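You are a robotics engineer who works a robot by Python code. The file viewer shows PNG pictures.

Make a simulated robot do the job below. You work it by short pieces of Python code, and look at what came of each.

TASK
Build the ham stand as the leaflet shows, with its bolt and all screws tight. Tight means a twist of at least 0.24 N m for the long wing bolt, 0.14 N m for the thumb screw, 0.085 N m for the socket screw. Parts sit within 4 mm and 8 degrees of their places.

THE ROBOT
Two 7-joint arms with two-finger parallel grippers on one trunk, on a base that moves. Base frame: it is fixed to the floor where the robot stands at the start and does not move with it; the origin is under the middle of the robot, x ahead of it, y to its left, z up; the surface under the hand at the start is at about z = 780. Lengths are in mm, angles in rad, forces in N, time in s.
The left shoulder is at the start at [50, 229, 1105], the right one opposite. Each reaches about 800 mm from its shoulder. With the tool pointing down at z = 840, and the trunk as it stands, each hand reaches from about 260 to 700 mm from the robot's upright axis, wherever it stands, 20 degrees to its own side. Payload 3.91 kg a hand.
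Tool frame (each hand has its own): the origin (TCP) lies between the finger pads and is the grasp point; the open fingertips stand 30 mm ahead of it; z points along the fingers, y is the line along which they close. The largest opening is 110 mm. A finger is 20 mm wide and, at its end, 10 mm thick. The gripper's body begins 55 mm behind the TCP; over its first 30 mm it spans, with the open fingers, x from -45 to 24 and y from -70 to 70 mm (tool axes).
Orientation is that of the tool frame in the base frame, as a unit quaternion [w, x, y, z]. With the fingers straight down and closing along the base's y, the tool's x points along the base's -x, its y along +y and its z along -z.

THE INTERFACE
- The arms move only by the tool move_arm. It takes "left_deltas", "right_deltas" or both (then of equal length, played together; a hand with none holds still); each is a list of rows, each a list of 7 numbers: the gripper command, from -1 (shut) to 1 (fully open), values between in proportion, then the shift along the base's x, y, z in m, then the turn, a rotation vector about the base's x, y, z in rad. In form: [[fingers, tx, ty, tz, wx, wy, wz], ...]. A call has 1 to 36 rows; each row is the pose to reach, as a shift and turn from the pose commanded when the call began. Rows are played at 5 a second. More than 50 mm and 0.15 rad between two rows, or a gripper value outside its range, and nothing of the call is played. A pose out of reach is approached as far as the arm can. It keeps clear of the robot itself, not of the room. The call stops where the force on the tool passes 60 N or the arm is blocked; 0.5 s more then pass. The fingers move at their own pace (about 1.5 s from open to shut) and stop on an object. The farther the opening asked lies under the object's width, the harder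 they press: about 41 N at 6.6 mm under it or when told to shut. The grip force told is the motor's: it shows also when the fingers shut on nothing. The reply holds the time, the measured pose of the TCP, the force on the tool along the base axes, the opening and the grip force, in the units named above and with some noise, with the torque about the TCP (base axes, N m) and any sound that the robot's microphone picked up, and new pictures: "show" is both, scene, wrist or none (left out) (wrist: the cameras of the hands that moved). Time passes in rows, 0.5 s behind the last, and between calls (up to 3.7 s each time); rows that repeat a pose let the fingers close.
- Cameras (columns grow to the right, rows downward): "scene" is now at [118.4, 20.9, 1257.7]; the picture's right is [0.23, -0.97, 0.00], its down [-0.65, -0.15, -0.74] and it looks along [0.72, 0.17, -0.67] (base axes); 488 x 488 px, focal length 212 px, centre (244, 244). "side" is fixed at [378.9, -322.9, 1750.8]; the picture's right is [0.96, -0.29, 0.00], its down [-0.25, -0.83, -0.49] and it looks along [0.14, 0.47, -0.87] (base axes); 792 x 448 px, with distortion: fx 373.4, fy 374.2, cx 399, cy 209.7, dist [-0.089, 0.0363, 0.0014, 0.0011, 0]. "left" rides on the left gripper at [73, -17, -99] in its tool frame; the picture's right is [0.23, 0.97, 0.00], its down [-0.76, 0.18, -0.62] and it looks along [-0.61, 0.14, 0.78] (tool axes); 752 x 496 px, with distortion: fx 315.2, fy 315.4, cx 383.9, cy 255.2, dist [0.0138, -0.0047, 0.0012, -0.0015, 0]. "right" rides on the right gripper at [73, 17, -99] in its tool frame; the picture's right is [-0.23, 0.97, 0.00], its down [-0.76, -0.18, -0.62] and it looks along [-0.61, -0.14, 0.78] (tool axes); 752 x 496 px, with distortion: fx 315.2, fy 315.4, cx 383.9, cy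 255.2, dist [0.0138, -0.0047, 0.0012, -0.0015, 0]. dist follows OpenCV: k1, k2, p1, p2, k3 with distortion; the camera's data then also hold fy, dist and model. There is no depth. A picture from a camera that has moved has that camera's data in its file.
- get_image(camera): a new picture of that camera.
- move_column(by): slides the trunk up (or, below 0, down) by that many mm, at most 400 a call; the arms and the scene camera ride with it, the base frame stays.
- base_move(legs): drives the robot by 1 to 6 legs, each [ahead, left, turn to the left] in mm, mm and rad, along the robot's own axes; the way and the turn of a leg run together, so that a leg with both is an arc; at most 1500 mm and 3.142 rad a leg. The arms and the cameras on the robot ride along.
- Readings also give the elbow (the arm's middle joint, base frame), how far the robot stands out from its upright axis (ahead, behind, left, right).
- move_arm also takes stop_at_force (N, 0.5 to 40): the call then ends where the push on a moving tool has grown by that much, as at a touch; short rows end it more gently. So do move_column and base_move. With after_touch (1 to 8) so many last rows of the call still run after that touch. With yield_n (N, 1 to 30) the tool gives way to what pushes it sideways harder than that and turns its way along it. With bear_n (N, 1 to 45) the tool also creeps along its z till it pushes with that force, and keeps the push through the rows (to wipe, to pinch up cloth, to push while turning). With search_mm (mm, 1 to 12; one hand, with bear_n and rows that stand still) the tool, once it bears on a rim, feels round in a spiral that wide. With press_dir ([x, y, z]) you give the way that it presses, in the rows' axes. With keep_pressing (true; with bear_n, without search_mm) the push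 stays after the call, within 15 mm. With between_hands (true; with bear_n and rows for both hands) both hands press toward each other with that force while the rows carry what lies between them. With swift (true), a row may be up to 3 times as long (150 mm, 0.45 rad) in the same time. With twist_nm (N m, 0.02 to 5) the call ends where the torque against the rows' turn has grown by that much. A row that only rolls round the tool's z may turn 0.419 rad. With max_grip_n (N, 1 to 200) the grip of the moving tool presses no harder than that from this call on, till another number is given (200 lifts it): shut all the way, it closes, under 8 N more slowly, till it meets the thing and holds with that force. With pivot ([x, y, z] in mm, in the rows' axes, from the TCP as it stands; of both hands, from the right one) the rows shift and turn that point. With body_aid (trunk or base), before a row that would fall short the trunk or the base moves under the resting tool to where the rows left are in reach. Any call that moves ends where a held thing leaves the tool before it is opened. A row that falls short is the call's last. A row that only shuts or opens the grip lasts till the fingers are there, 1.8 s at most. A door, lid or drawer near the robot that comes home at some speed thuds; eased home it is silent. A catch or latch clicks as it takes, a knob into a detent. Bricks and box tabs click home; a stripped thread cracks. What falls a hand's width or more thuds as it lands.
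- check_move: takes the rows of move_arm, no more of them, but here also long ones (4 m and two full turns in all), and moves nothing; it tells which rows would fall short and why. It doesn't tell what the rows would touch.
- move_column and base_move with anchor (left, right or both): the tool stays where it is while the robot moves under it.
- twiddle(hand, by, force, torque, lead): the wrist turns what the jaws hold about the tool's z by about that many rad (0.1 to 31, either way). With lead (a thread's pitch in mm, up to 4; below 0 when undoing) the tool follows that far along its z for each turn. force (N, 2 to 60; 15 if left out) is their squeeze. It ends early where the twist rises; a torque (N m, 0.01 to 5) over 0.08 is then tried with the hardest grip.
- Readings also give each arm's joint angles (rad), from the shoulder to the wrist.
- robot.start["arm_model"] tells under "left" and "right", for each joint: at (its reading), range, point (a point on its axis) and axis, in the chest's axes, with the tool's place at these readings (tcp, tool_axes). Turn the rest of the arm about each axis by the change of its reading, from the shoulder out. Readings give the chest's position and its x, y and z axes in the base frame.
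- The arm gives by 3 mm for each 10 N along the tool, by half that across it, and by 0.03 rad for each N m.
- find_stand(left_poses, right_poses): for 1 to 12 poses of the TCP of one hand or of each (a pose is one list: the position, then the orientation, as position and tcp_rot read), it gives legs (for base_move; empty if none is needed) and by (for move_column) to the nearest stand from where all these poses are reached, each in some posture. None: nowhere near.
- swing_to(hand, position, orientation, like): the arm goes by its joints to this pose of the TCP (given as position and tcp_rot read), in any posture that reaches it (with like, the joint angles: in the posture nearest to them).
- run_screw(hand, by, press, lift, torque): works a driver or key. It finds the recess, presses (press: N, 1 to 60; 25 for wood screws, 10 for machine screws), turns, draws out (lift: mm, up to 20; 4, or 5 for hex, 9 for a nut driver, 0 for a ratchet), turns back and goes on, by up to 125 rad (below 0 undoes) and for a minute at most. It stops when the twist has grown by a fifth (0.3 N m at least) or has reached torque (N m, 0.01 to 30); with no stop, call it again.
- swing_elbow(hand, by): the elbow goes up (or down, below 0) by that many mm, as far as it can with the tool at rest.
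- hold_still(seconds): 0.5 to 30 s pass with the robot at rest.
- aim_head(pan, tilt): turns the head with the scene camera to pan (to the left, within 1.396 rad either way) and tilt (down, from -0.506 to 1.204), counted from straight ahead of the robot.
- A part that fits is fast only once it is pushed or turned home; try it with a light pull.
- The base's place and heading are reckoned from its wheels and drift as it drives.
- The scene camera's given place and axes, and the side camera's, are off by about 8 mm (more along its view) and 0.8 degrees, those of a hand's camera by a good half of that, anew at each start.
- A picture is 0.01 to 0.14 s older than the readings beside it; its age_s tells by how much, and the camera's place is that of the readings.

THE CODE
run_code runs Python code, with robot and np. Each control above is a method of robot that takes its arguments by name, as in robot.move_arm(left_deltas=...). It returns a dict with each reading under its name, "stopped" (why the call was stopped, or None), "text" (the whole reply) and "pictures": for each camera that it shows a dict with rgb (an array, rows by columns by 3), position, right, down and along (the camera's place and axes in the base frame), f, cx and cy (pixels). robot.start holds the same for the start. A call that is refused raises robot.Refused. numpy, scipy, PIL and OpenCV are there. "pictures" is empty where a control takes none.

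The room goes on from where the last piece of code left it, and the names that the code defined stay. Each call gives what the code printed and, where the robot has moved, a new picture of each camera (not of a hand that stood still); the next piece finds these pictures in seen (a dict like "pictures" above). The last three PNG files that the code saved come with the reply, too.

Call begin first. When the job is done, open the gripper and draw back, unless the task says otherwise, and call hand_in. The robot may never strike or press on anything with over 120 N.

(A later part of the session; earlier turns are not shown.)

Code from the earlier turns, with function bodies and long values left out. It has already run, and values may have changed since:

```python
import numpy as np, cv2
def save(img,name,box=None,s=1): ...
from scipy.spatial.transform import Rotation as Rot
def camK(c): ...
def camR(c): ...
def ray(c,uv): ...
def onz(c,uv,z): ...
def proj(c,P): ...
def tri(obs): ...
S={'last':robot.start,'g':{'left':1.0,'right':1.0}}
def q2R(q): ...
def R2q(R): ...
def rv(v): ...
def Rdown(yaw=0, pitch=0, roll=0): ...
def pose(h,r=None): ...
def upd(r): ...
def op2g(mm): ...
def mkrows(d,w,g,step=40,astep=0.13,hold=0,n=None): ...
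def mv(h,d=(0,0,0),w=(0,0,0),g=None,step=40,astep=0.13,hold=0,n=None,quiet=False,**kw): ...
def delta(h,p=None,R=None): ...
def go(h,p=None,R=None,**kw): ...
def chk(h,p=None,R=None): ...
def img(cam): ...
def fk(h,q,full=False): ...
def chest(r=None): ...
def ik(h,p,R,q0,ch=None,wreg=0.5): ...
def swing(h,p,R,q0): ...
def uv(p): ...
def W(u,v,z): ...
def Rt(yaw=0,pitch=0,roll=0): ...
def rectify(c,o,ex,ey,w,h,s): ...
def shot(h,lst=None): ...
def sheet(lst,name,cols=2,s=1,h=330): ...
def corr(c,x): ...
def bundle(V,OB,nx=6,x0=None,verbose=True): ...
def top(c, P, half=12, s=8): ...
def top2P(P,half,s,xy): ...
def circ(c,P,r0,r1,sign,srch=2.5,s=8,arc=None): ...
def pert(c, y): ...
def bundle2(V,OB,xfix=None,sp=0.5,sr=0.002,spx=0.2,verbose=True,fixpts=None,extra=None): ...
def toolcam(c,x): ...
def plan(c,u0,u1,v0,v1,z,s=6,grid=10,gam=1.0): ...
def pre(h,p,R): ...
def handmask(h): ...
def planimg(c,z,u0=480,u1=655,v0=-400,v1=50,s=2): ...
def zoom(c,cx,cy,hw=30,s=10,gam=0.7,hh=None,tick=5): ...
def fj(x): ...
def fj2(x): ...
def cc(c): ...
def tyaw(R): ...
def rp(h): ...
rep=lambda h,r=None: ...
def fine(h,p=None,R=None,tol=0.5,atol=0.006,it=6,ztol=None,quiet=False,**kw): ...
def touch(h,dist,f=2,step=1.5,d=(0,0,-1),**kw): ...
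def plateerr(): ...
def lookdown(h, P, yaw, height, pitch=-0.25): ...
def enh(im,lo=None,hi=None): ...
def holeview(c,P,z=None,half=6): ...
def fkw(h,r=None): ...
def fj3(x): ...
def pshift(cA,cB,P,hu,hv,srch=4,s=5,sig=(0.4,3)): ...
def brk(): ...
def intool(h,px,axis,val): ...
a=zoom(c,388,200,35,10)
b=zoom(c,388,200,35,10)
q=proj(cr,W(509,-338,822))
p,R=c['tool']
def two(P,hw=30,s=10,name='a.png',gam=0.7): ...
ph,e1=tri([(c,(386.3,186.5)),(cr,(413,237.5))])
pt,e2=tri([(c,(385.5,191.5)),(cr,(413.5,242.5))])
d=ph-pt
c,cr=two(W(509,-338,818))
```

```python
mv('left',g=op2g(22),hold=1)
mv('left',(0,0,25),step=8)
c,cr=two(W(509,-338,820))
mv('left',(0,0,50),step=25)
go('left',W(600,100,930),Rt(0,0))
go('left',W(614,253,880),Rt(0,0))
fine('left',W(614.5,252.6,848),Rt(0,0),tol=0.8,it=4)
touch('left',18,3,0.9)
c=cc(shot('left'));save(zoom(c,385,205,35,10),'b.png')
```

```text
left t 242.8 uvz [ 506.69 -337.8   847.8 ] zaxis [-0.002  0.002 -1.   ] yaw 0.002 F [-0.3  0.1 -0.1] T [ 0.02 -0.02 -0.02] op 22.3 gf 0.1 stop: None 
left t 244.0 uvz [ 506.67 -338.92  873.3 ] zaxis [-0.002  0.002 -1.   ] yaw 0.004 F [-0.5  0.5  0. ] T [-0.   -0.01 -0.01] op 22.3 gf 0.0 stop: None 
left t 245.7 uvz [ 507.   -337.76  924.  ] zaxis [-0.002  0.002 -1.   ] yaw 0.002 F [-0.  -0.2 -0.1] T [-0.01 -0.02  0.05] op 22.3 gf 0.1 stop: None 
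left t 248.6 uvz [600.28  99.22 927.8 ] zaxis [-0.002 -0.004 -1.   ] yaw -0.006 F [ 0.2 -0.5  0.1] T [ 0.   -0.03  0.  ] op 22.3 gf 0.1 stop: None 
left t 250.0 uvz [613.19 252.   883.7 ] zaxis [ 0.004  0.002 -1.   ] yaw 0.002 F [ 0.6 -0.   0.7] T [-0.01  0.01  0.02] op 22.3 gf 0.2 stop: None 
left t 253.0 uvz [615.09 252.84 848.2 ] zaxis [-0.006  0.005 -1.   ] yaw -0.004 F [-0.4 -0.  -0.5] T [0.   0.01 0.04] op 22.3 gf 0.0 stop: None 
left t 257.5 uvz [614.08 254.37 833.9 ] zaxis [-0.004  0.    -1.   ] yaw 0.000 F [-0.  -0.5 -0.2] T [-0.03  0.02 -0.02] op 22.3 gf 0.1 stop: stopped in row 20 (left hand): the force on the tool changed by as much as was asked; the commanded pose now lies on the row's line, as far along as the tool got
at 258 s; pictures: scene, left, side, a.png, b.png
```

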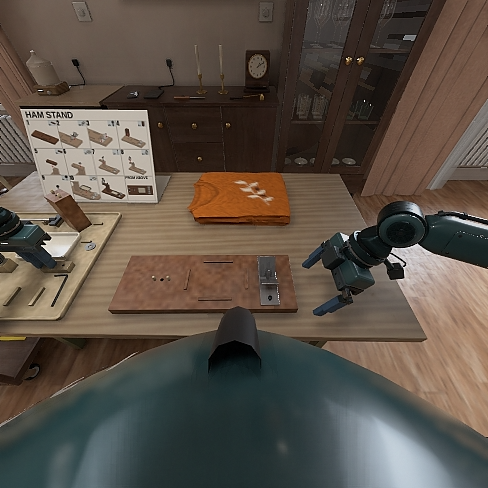

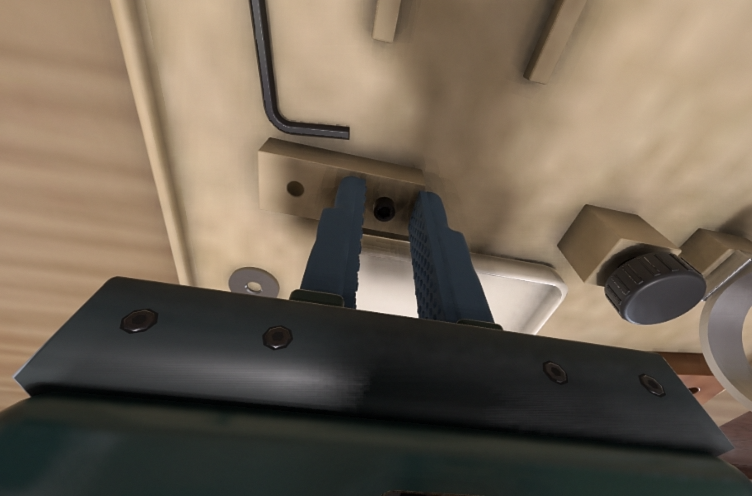

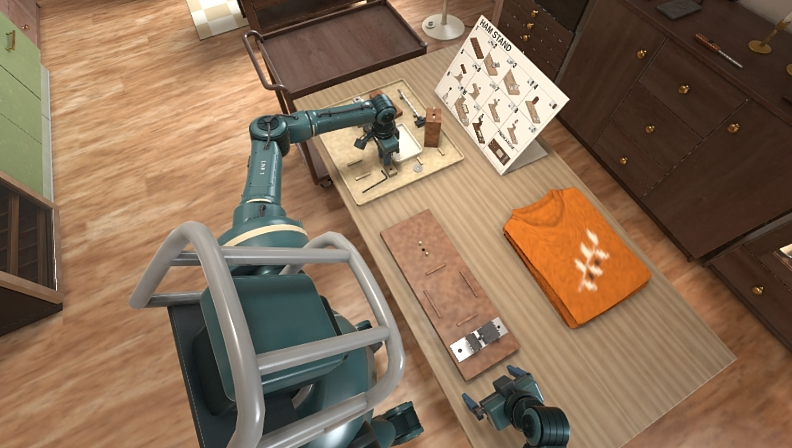

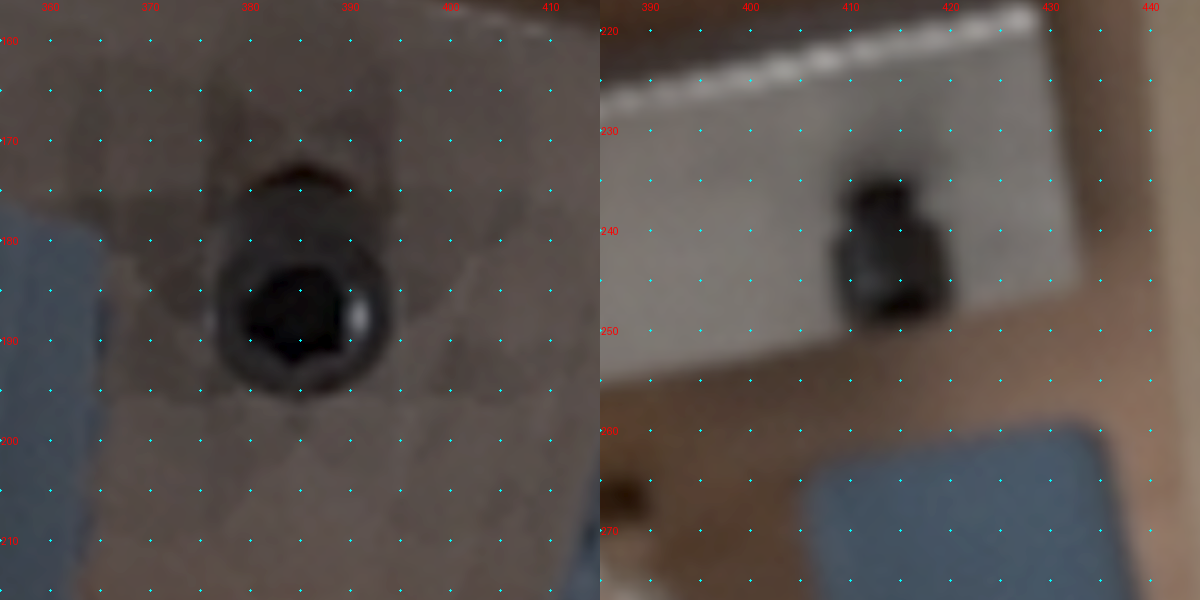

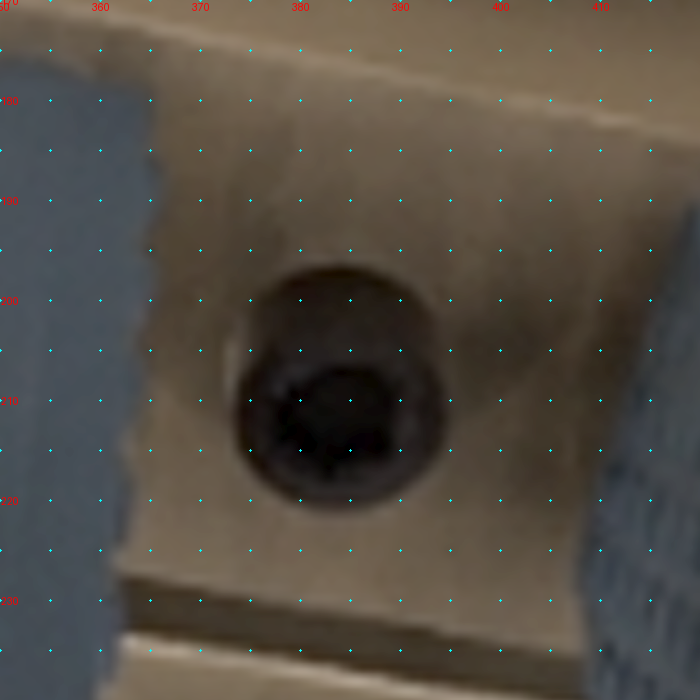

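```python
mv('left',W(0,-1.3,1.0),hold=2)
mv('left',g=-1,hold=1)
mv('left',(0,0,30),step=4,hold=1)
c=cc(shot('left'));save(zoom(c,388,200,35,10),'b.png')
go('right',W(610,-470,900),Rt(np.pi/2,0.45))
go('left',W(580,150,930),Rt(0,0),step=35)
go('left',W(600,-100,930),Rt(-1.6,0),step=40)
go('left',W(625,-300,920),Rt(-np.pi+0.001,0),step=40);print(S['last']['left_joint angles'])
fine('left',W(628,-337,868),Rt(-np.pi,0),tol=1,it=3,step=15)
go('right',W(615,-440,870),Rt(np.pi/2,0.45))
c,cr=two(W(625.5,-337,818))
```

```text
left t 258.6 uvz [613.76 252.8  834.7 ] zaxis [-0.006  0.001 -1.   ] yaw 0.000 F [-0.  -0.2 -0.5] T [-0.01 -0.03 -0.01] op 22.3 gf 0.1 stop: None 
left t 259.8 uvz [613.84 252.69 834.8 ] zaxis [-0.004  0.    -1.   ] yaw -0.002 F [0.4 0.5 0.4] T [0.01 0.02 0.01] op 8.0 gf 30.3 stop: None 
left t 261.9 uvz [614.56 252.74 866.1 ] zaxis [-0.004  0.    -1.   ] yaw -0.002 F [-0.1 -0.3  0.1] T [ 0.01 -0.    0.03] op 8.0 gf 30.2 stop: None 
right t 263.6 uvz [ 610.56 -470.68  899.3 ] zaxis [-0.005  0.437 -0.9  ] yaw 1.572 F [-0.3 -0.  -0.8] T [-0.02  0.02 -0.02] op 110.0 gf 0.1 stop: None 
left t 264.9 uvz [580.41 150.18 930.  ] zaxis [ 0.006  0.003 -1.   ] yaw -0.002 F [0.2 0.1 0.3] T [-0.01 -0.03  0.02] op 8.0 gf 29.7 stop: None 
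left t 268.2 uvz [600.29 -99.03 929.6 ] zaxis [-0.004 -0.001 -1.   ] yaw -1.597 F [ 0.6 -0.5 -0.4] T [-0.05  0.02 -0.03] op 8.0 gf 29.3 stop: None 
left t 271.0 uvz [ 623.2  -301.62  918.9 ] zaxis [ 0.004 -0.002 -1.   ] yaw -3.145 F [-0.2  1.4 -0.8] T [-0.01  0.    0.02] op 8.0 gf 29.9 stop: None 
[1.428, 0.152, -1.442, 1.459, 1.415, -1.658, -1.847]
left t 273.6 uvz [ 627.64 -337.62  867.8 ] zaxis [ 0.002  0.004 -1.   ] yaw -3.143 F [ 0.4 -0.5  0.4] T [0.   0.01 0.01] op 8.0 gf 30.1 stop: None 
right t 274.4 uvz [ 617.54 -440.26  871.4 ] zaxis [ 0.     0.436 -0.9  ] yaw 1.573 F [ 0.7  0.7 -0.1] T [-0.02  0.02  0.  ] op 110.0 gf 0.2 stop: None
at 275 s; pictures: scene, right, left, side, b.png, a.png
```

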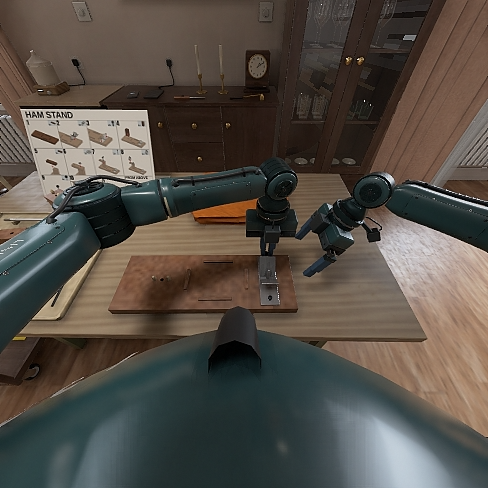

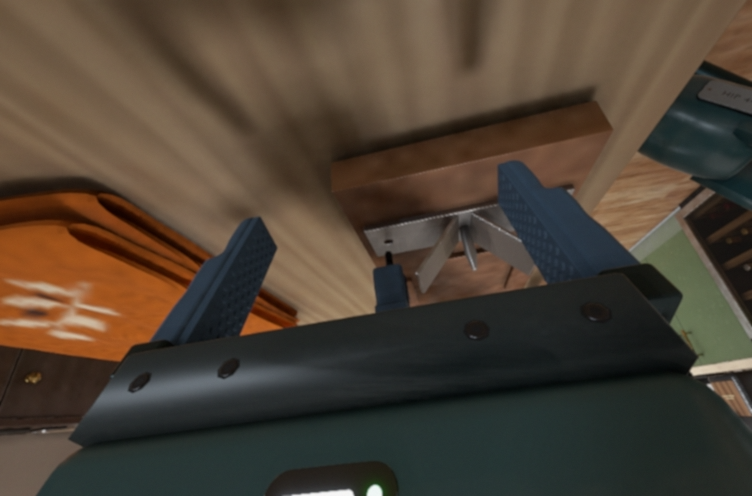

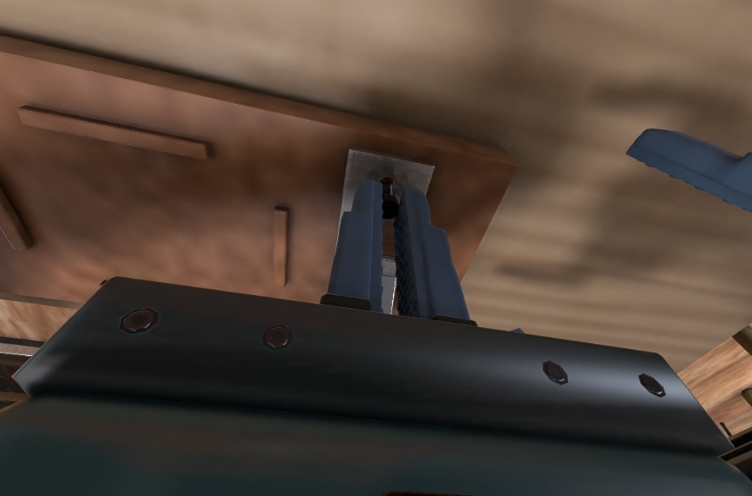

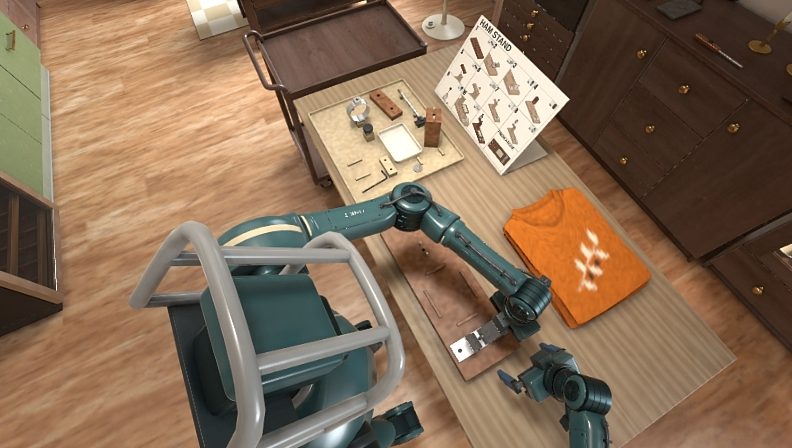

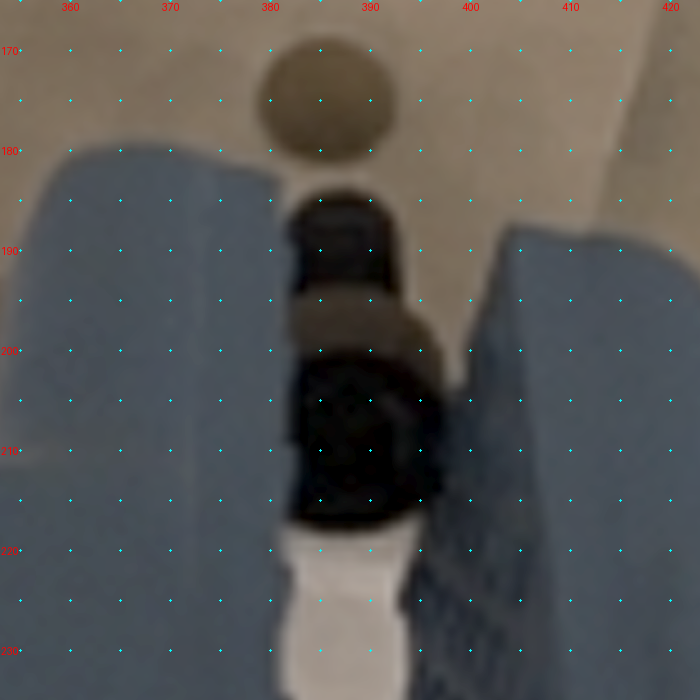

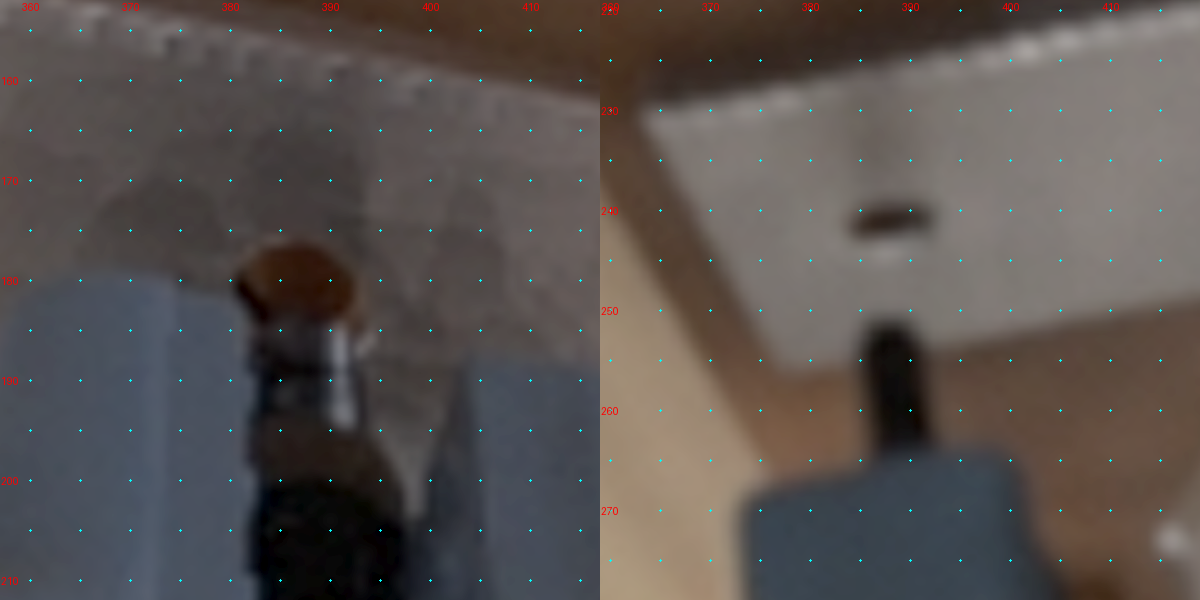

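```python
def rel(c,cr,hl,hr,tl,tr):
    ph,e1=tri([(c,hl),(cr,hr)]);pt,e2=tri([(c,tl),(cr,tr)]);print('hole',uv(ph),e1,'tip',uv(pt),e2,'tip-hole',uv(pt-ph));return ph-pt
d=rel(c,cr,(386.8,183),(388.1,241.6),(387,187.8),(388,252.3))
mv('left',[d[0],d[1],d[2]+3.5],hold=2,step=5)
c,cr=two(W(625.5,-337,818))
```

```text
hole [ 623.965 -337.799  812.316] [1.51, 1.51] tip [ 625.324 -337.399  821.175] [1.28, 1.28] tip-hole [1.359 0.4   8.859]
left t 276.3 uvz [ 626.73 -337.54  862.8 ] zaxis [ 0.002  0.004 -1.   ] yaw -3.143 F [ 0.7  0.8 -0.1] T [-0.01 -0.02  0.03] op 8.0 gf 29.7 stop: None
at 277 s; pictures: scene, left, side, a.png
```

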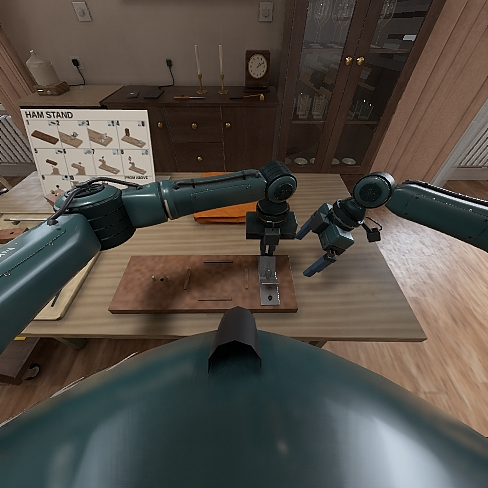

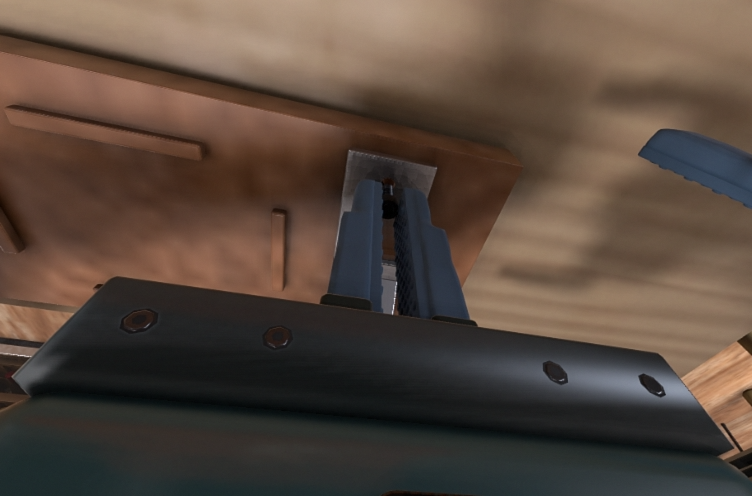

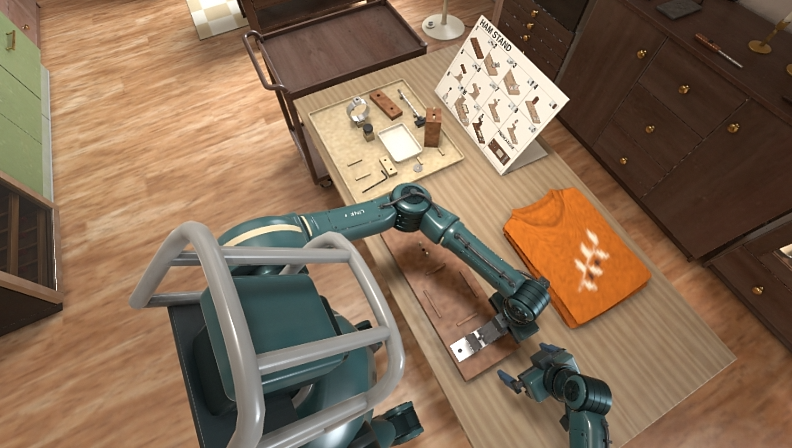

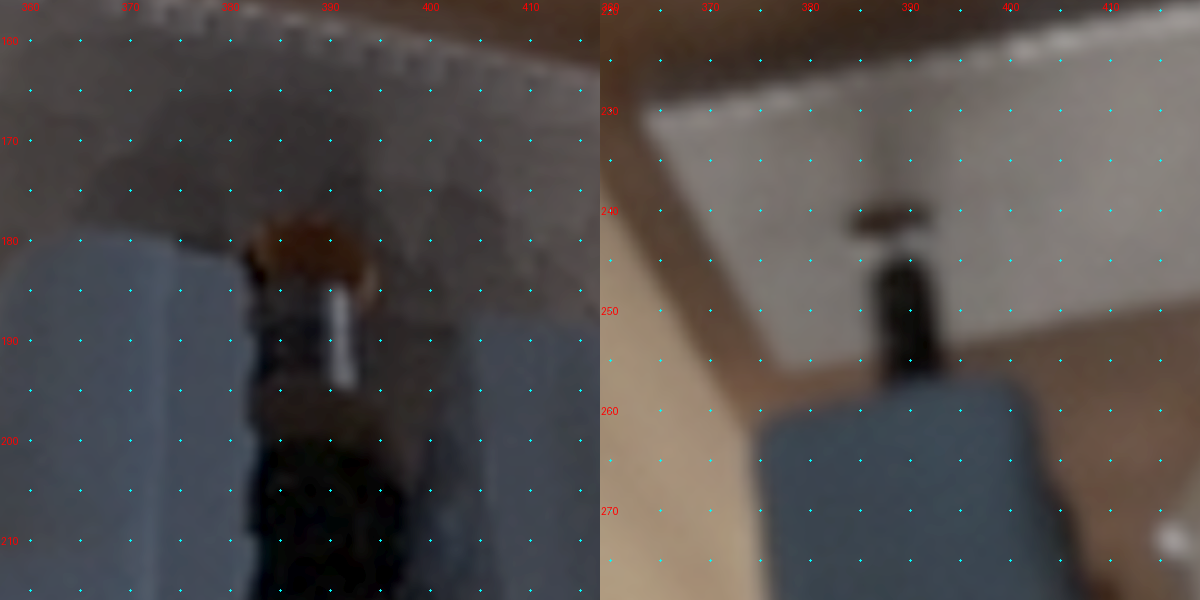

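```python
d=rel(c,cr,(387.8,184),(388.1,241.6),(387,187.8),(389,246))
touch('left',17,2.5,0.8)
c,cr=two(W(625.5,-337,818))
```

```text
hole [ 624.557 -338.049  812.18 ] [0.82, 0.82] tip [ 624.286 -337.675  815.974] [0.87, 0.87] tip-hole [-0.271  0.374  3.794]
left t 281.9 uvz [ 625.89 -337.17  848.2 ] zaxis [-0.002  0.002 -1.   ] yaw -3.143 F [ 0.8 -1.5 -1.8] T [-0.02  0.    0.05] op 8.0 gf 29.6 stop: stopped in row 20 (left hand): the force on the tool changed by as much as was asked; the commanded pose now lies on the row's line, as far along as the tool got
at 283 s; pictures: scene, left, side, a.png
```

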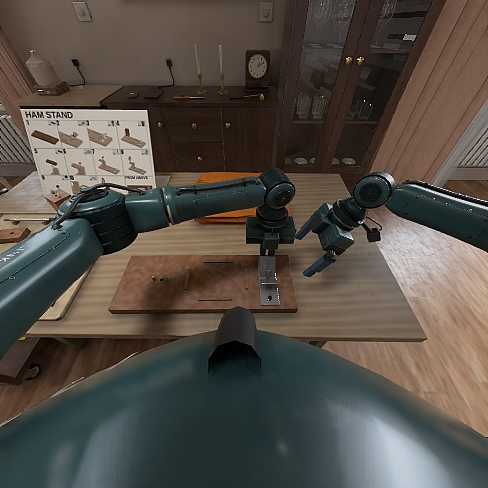

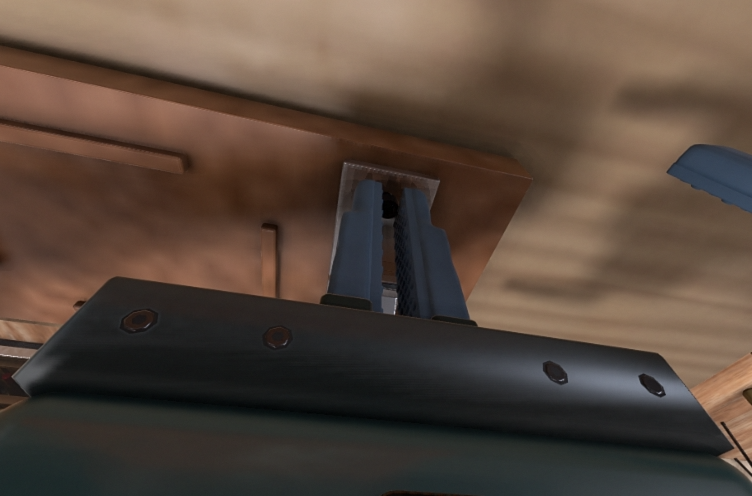

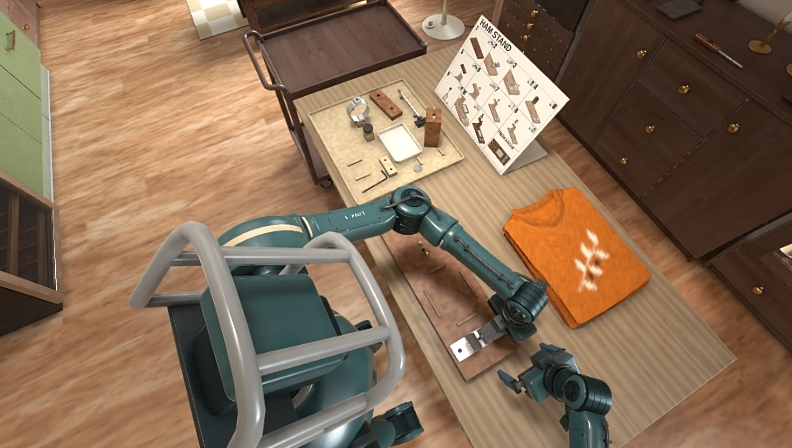

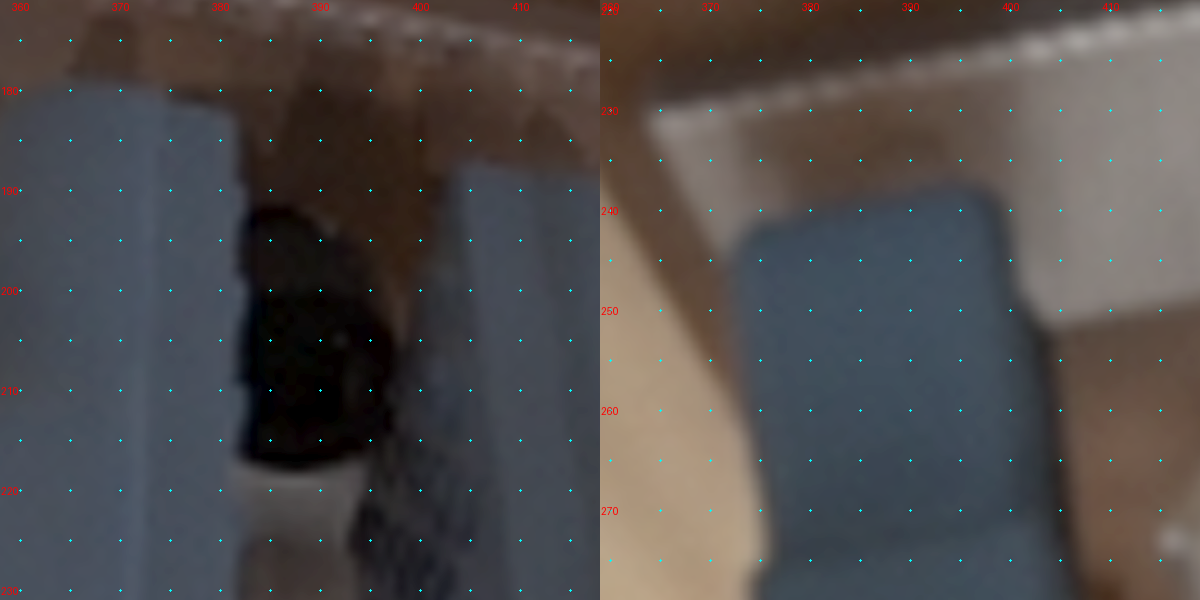

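```python
mv('left',g=op2g(22),hold=1)
mv('left',(0,0,25),step=8)
c,cr=two(W(625.5,-337,820))
mv('left',(0,0,50),step=25)
go('right',W(580,-520,1000),Rt(0.5,0.0))
go('left',W(600,-100,930),Rt(-1.6,0))
go('left',W(540,150,920),Rt(0.11,0))
go('left',W(530,191,860),Rt(0.11,0),g=op2g(50),hold=2)
cK=cc(shot('left'));save(plan(cK,490,610,155,250,790,7),'b.png')
```

```text
left t 283.7 uvz [ 626.19 -336.72  848.5 ] zaxis [-0.002  0.002 -1.   ] yaw -3.141 F [ 0.4 -0.4  0.2] T [ 0.01 -0.01  0.01] op 22.2 gf 0.1 stop: None 
left t 285.0 uvz [ 626.21 -336.62  873.3 ] zaxis [-0.002  0.    -1.   ] yaw -3.143 F [ 0.2 -0.6  0.5] T [-0.01 -0.04 -0.03] op 22.2 gf 0.1 stop: None 
left t 286.8 uvz [ 626.42 -338.09  922.3 ] zaxis [-0.002  0.    -1.   ] yaw -3.141 F [ 0.2  1.  -0.1] T [0.01 0.01 0.  ] op 22.2 gf 0.0 stop: None 
right t 289.0 uvz [ 578.66 -520.33 1001.5 ] zaxis [ 0.005 -0.003 -1.   ] yaw 0.498 F [ 0.7 -0.7 -0.3] T [-0.01  0.    0.03] op 110.0 gf 0.0 stop: None 
left t 291.8 uvz [598.23 -99.64 931.8 ] zaxis [ 0.004  0.001 -1.   ] yaw -1.592 F [-0.1 -0.5 -0.5] T [0.   0.02 0.  ] op 22.2 gf 0.1 stop: None 
left t 295.0 uvz [540.87 150.95 920.  ] zaxis [-0.    -0.008 -1.   ] yaw 0.103 F [-0.7  0.6 -0.3] T [-0.   -0.01  0.03] op 22.2 gf 0.0 stop: None 
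left t 296.4 uvz [529.91 188.48 857.5 ] zaxis [-0.004  0.002 -1.   ] yaw 0.115 F [-0.3  0.2 -1.1] T [ 0.03 -0.01 -0.02] op 50.3 gf 0.0 stop: None
at 297 s; pictures: scene, right, left, side, a.png, b.png
```

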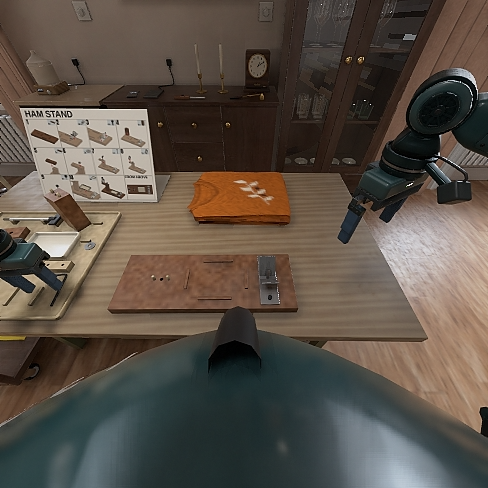

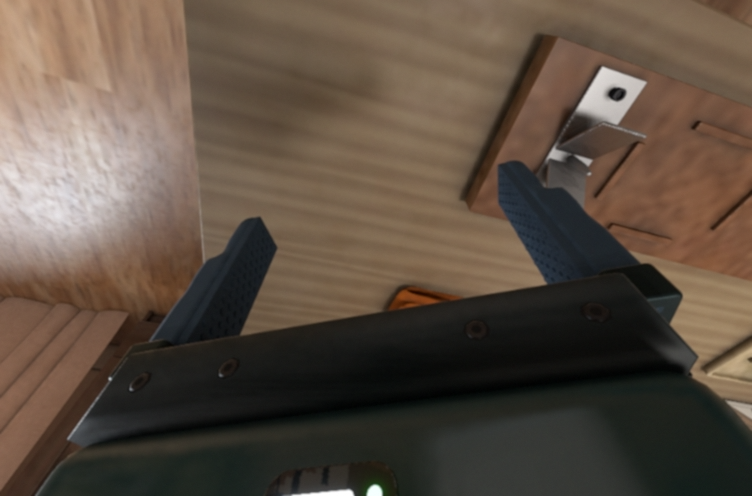

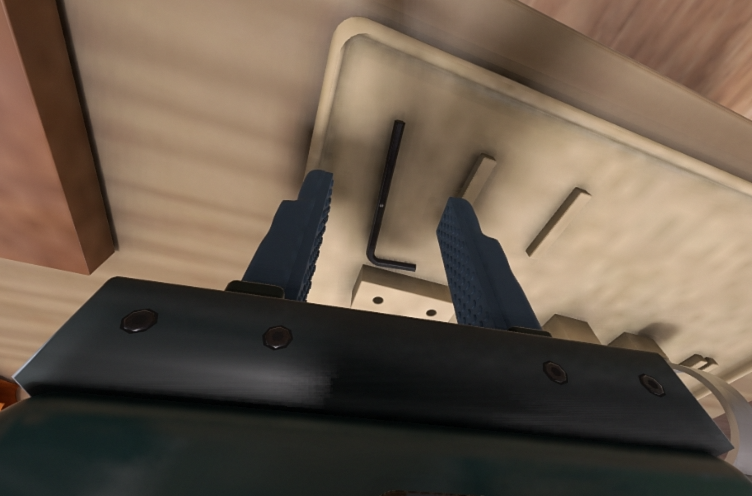

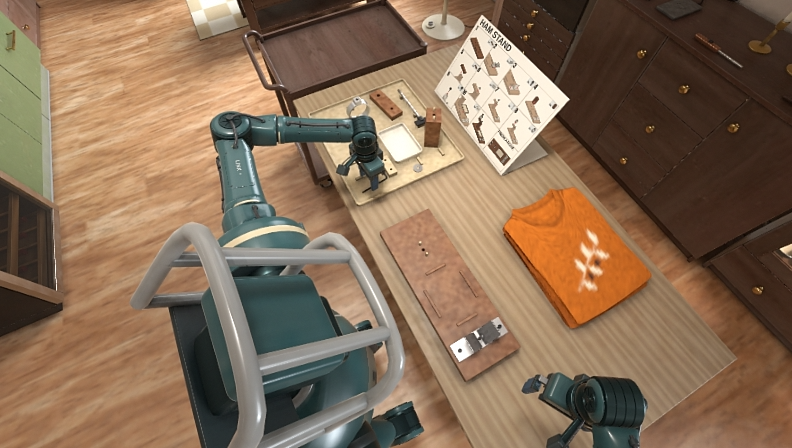

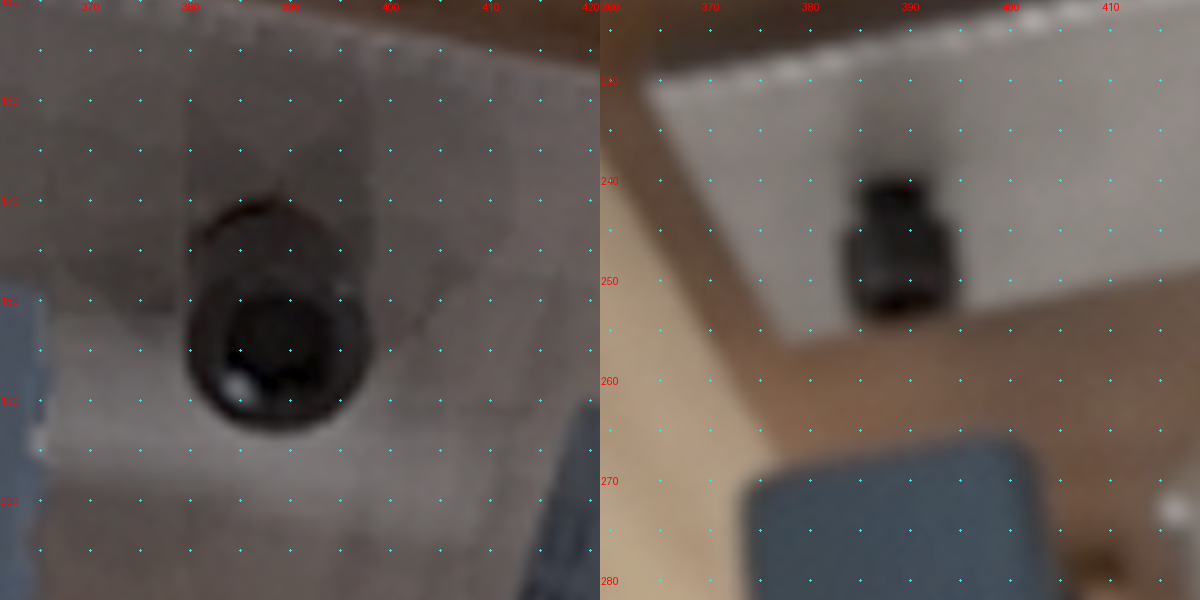

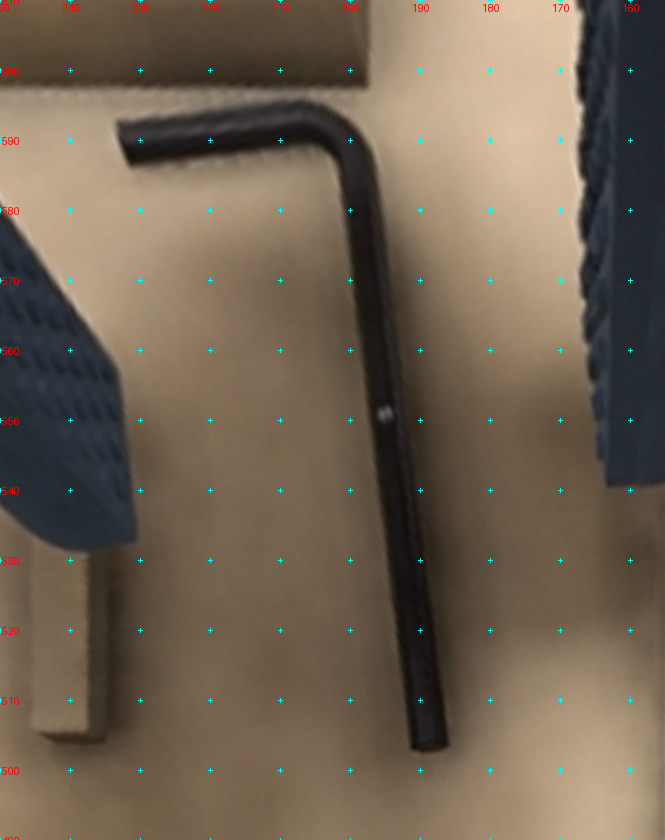

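```python
Rk=Rt(0.124,0)
go('left',W(531,192,835),Rk,g=op2g(18),hold=2,max_grip_n=200)
fine('left',W(531,191.8,826),Rk,tol=0.8,it=4)
touch('left',15,3,0.8)
c=cc(shot('left'));save(zoom(c,385,190,60,7),'a.png')
```

```text
left t 297.6 uvz [529.82 193.09 836.2 ] zaxis [ 0.     0.002 -1.   ] yaw 0.123 F [ 0.7 -0.  -0.3] T [ 0.04 -0.01  0.  ] op 18.6 gf 0.1 stop: None 
left t 300.4 uvz [529.72 192.6  825.7 ] zaxis [ 0.     0.002 -1.   ] yaw 0.123 F [-0.5 -0.8  1.1] T [-0.01 -0.01  0.03] op 18.6 gf 0.1 stop: None 
left t 304.2 uvz [531.23 192.5  815.8 ] zaxis [ 0.     0.002 -1.   ] yaw 0.123 F [-0.5 -0.3  1.1] T [-0.03 -0.01  0.  ] op 18.6 gf 0.0 stop: stopped in row 17 (left hand): the force on the tool changed by as much as was asked; the commanded pose now lies on the row's line, as far along as the tool got
at 305 s; pictures: scene, left, side, a.png
```

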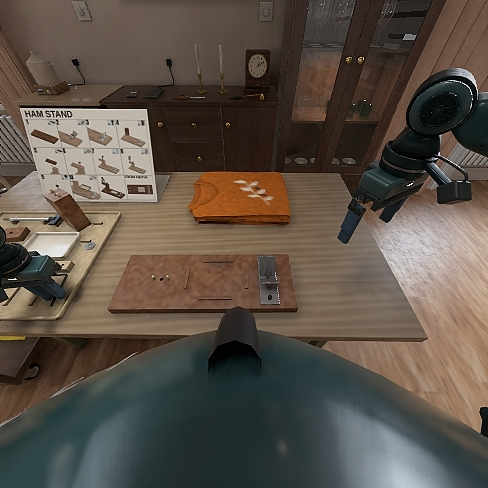

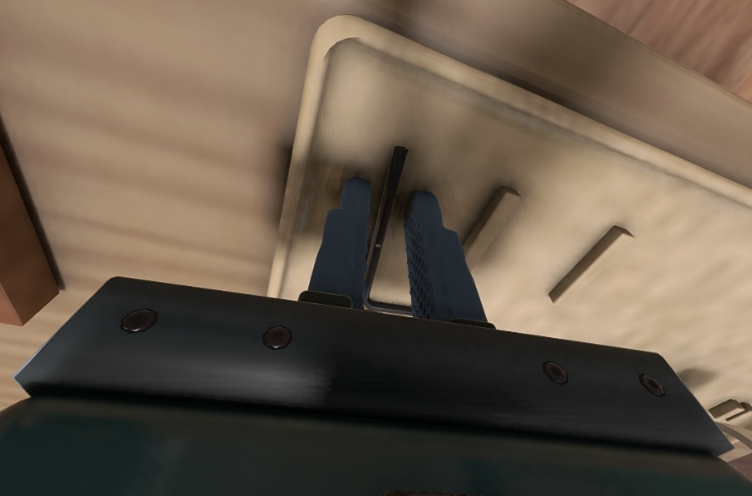

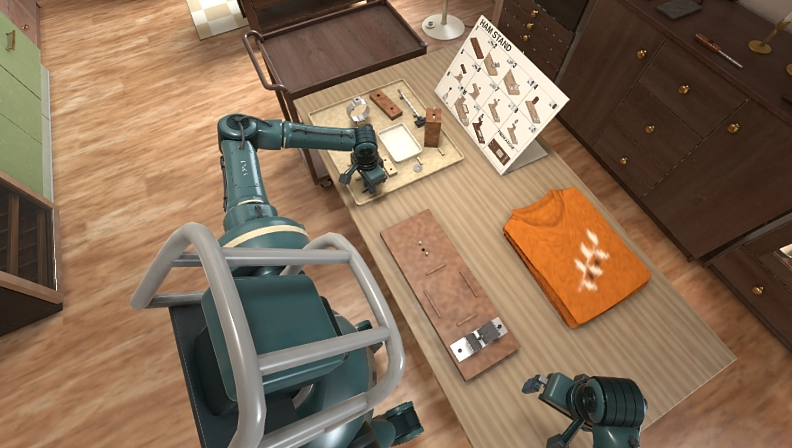

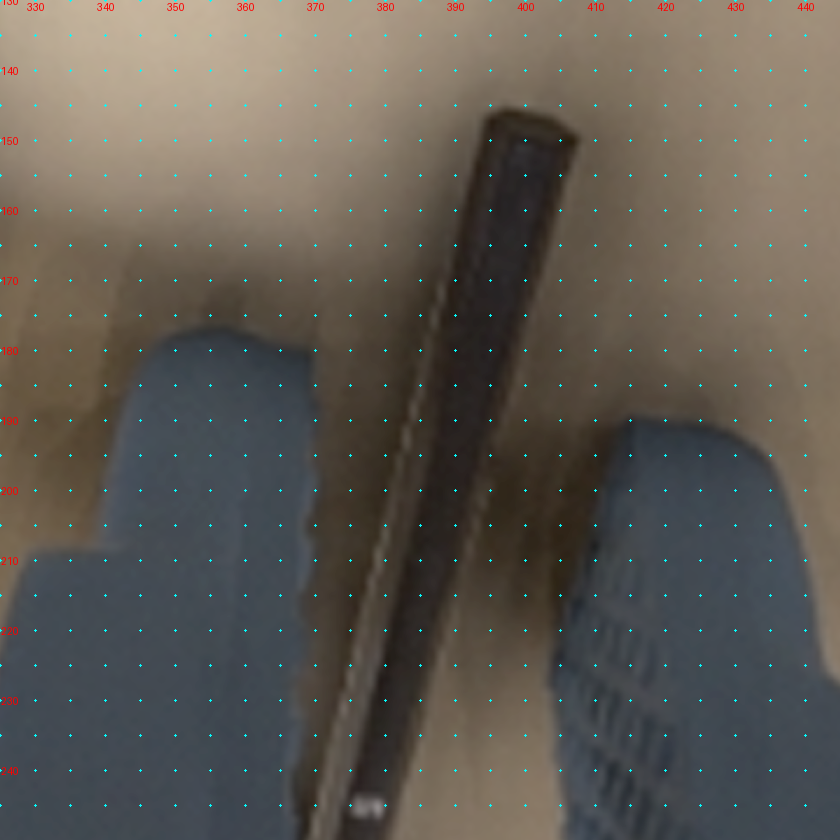

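```python
print(intool('left',(401,148),2,29.5),intool('left',(377,245),2,27))
mv('left',(0,0,0.5),hold=1)
mv('left',g=-1,hold=1)
KEYPOSE=pose('left')
c0=cc(shot('left'))
mv('left',(0,0,40),step=8,hold=1)
c=cc(shot('left'));save(np.hstack([zoom(c0,390,230,50,6,hh=95),zoom(c,390,230,50,6,hh=95)]),'a.png')
```

```text
[27.844 -0.87  29.5  ] [-20.036  -0.917  27.   ]
left t 305.2 uvz [531.23 192.5  815.8 ] zaxis [ 0.     0.002 -1.   ] yaw 0.123 F [-0.1 -0.2  0.3] T [ 0.03  0.04 -0.02] op 18.6 gf 0.1 stop: None 
left t 306.2 uvz [531.31 192.38 815.8 ] zaxis [ 0.     0.002 -1.   ] yaw 0.123 F [-0.9  0.1 -0.9] T [0.   0.01 0.  ] op 4.3 gf 40.7 stop: None 
left t 308.1 uvz [529.64 191.19 857.8 ] zaxis [ 0.     0.002 -1.   ] yaw 0.123 F [ 1.  -0.2  0.6] T [0.02 0.02 0.  ] op 4.3 gf 41.0 stop: None
at 309 s; pictures: scene, left, side, a.png
```

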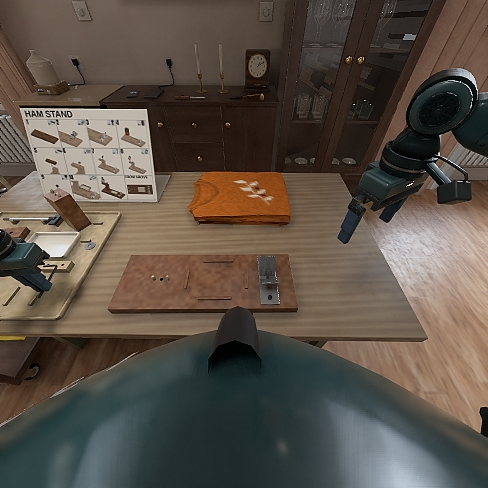

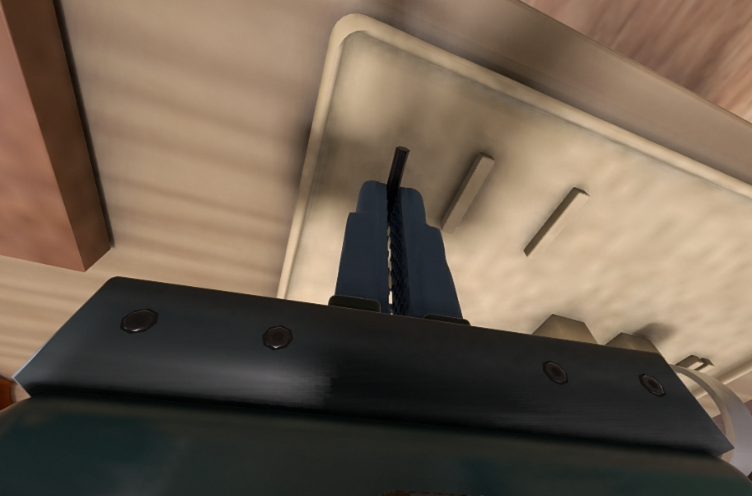

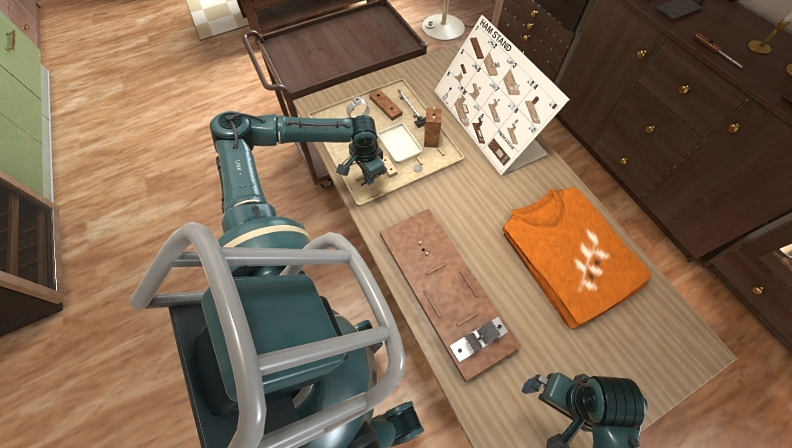

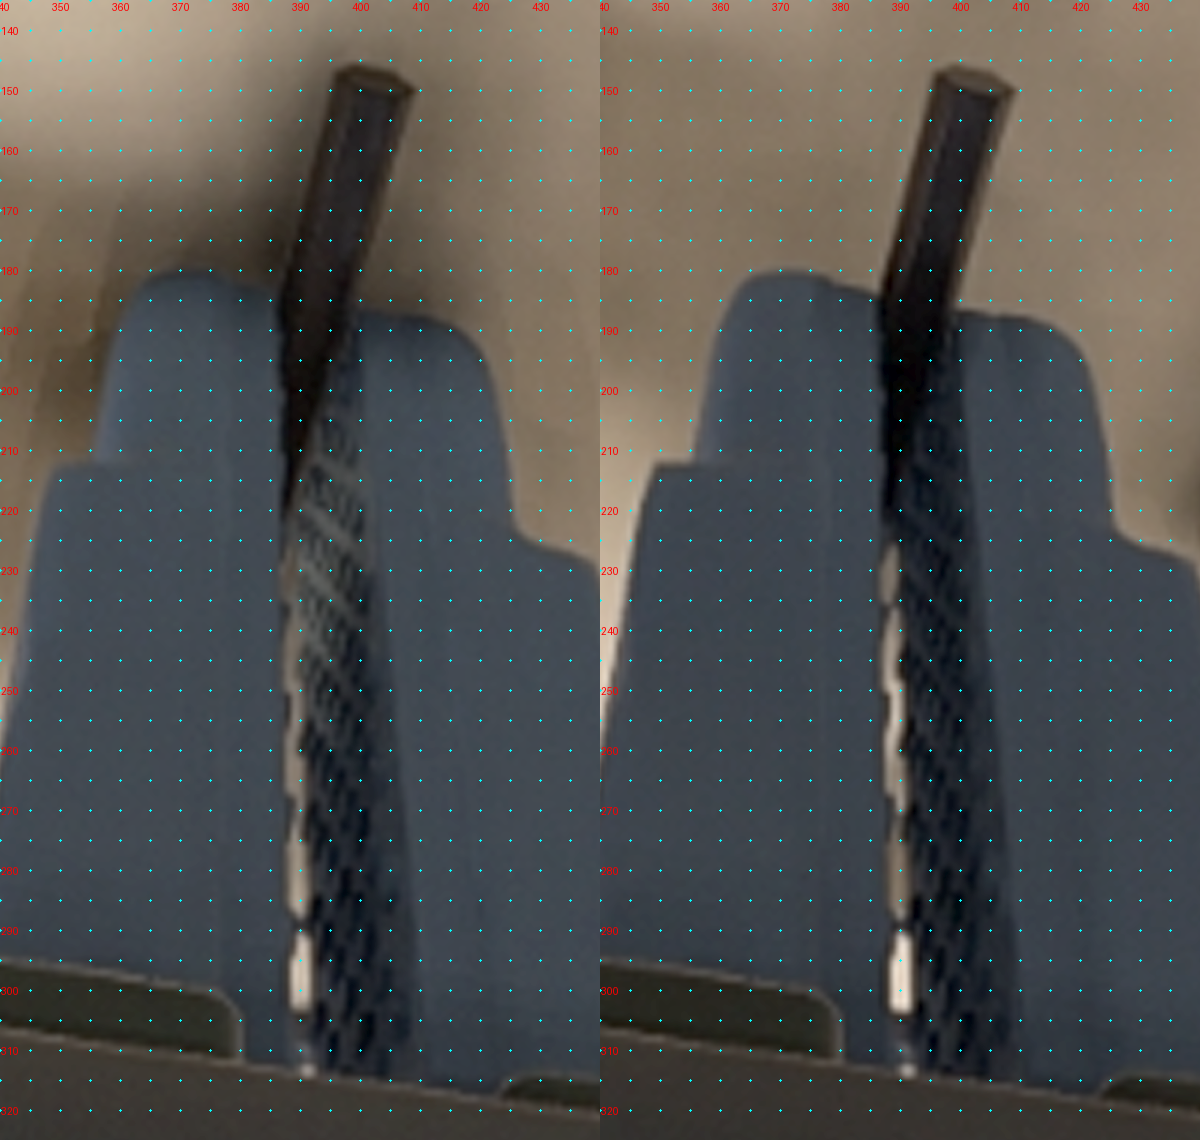

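```python
go('left',W(560,100,980),Rt(0,0))
YH=-0.5
pH=W(640,-200,975);RH=Rt(YH,np.pi/2)
r=chk('left',pH,RH)
p0,R0=pose('left');q=S['last']['left_joint angles'];w=Rot.from_matrix(RH@R0.T).as_rotvec()
for t in np.linspace(0,1,6):
    q,e=ik('left',p0+(pH-p0)*t,rv(w*t)@R0,q);print(q,round(e,1),uv(chest()[0]+chest()[1]@fk('left',q,True)[2][3]))
```

```text
left t 310.0 uvz [560.24 102.03 981.4 ] zaxis [ 0.004 -0.002 -1.   ] yaw 0.004 F [-0.8 -0.  -0.3] T [0.03 0.   0.02] op 4.3 gf 41.1 stop: None 
every row is in reach
[ 1.236  1.331 -1.038  1.948  1.574 -1.787  0.606] 0.0 [ 306.975  251.718 1105.553]
[ 1.184  1.361 -1.021  2.166  1.449 -1.474  0.709] 0.0 [ 297.49   254.384 1104.694]
[ 1.099  1.34  -1.036  2.336  1.153 -1.19   0.865] 0.0 [ 301.134  252.514 1094.832]
[ 0.947  1.231 -1.057  2.425  0.656 -1.011  1.07 ] 0.0 [ 321.313  240.972 1063.57 ]
[ 0.742  1.032 -1.058  2.393  0.079 -0.903  1.204] 0.0 [ 342.949  211.567 1004.065]
[ 0.561  0.788 -1.035  2.231 -0.479 -0.712  1.303] 0.0 [349.12  162.084 935.671]
at 310 s; pictures: scene, left, side
```

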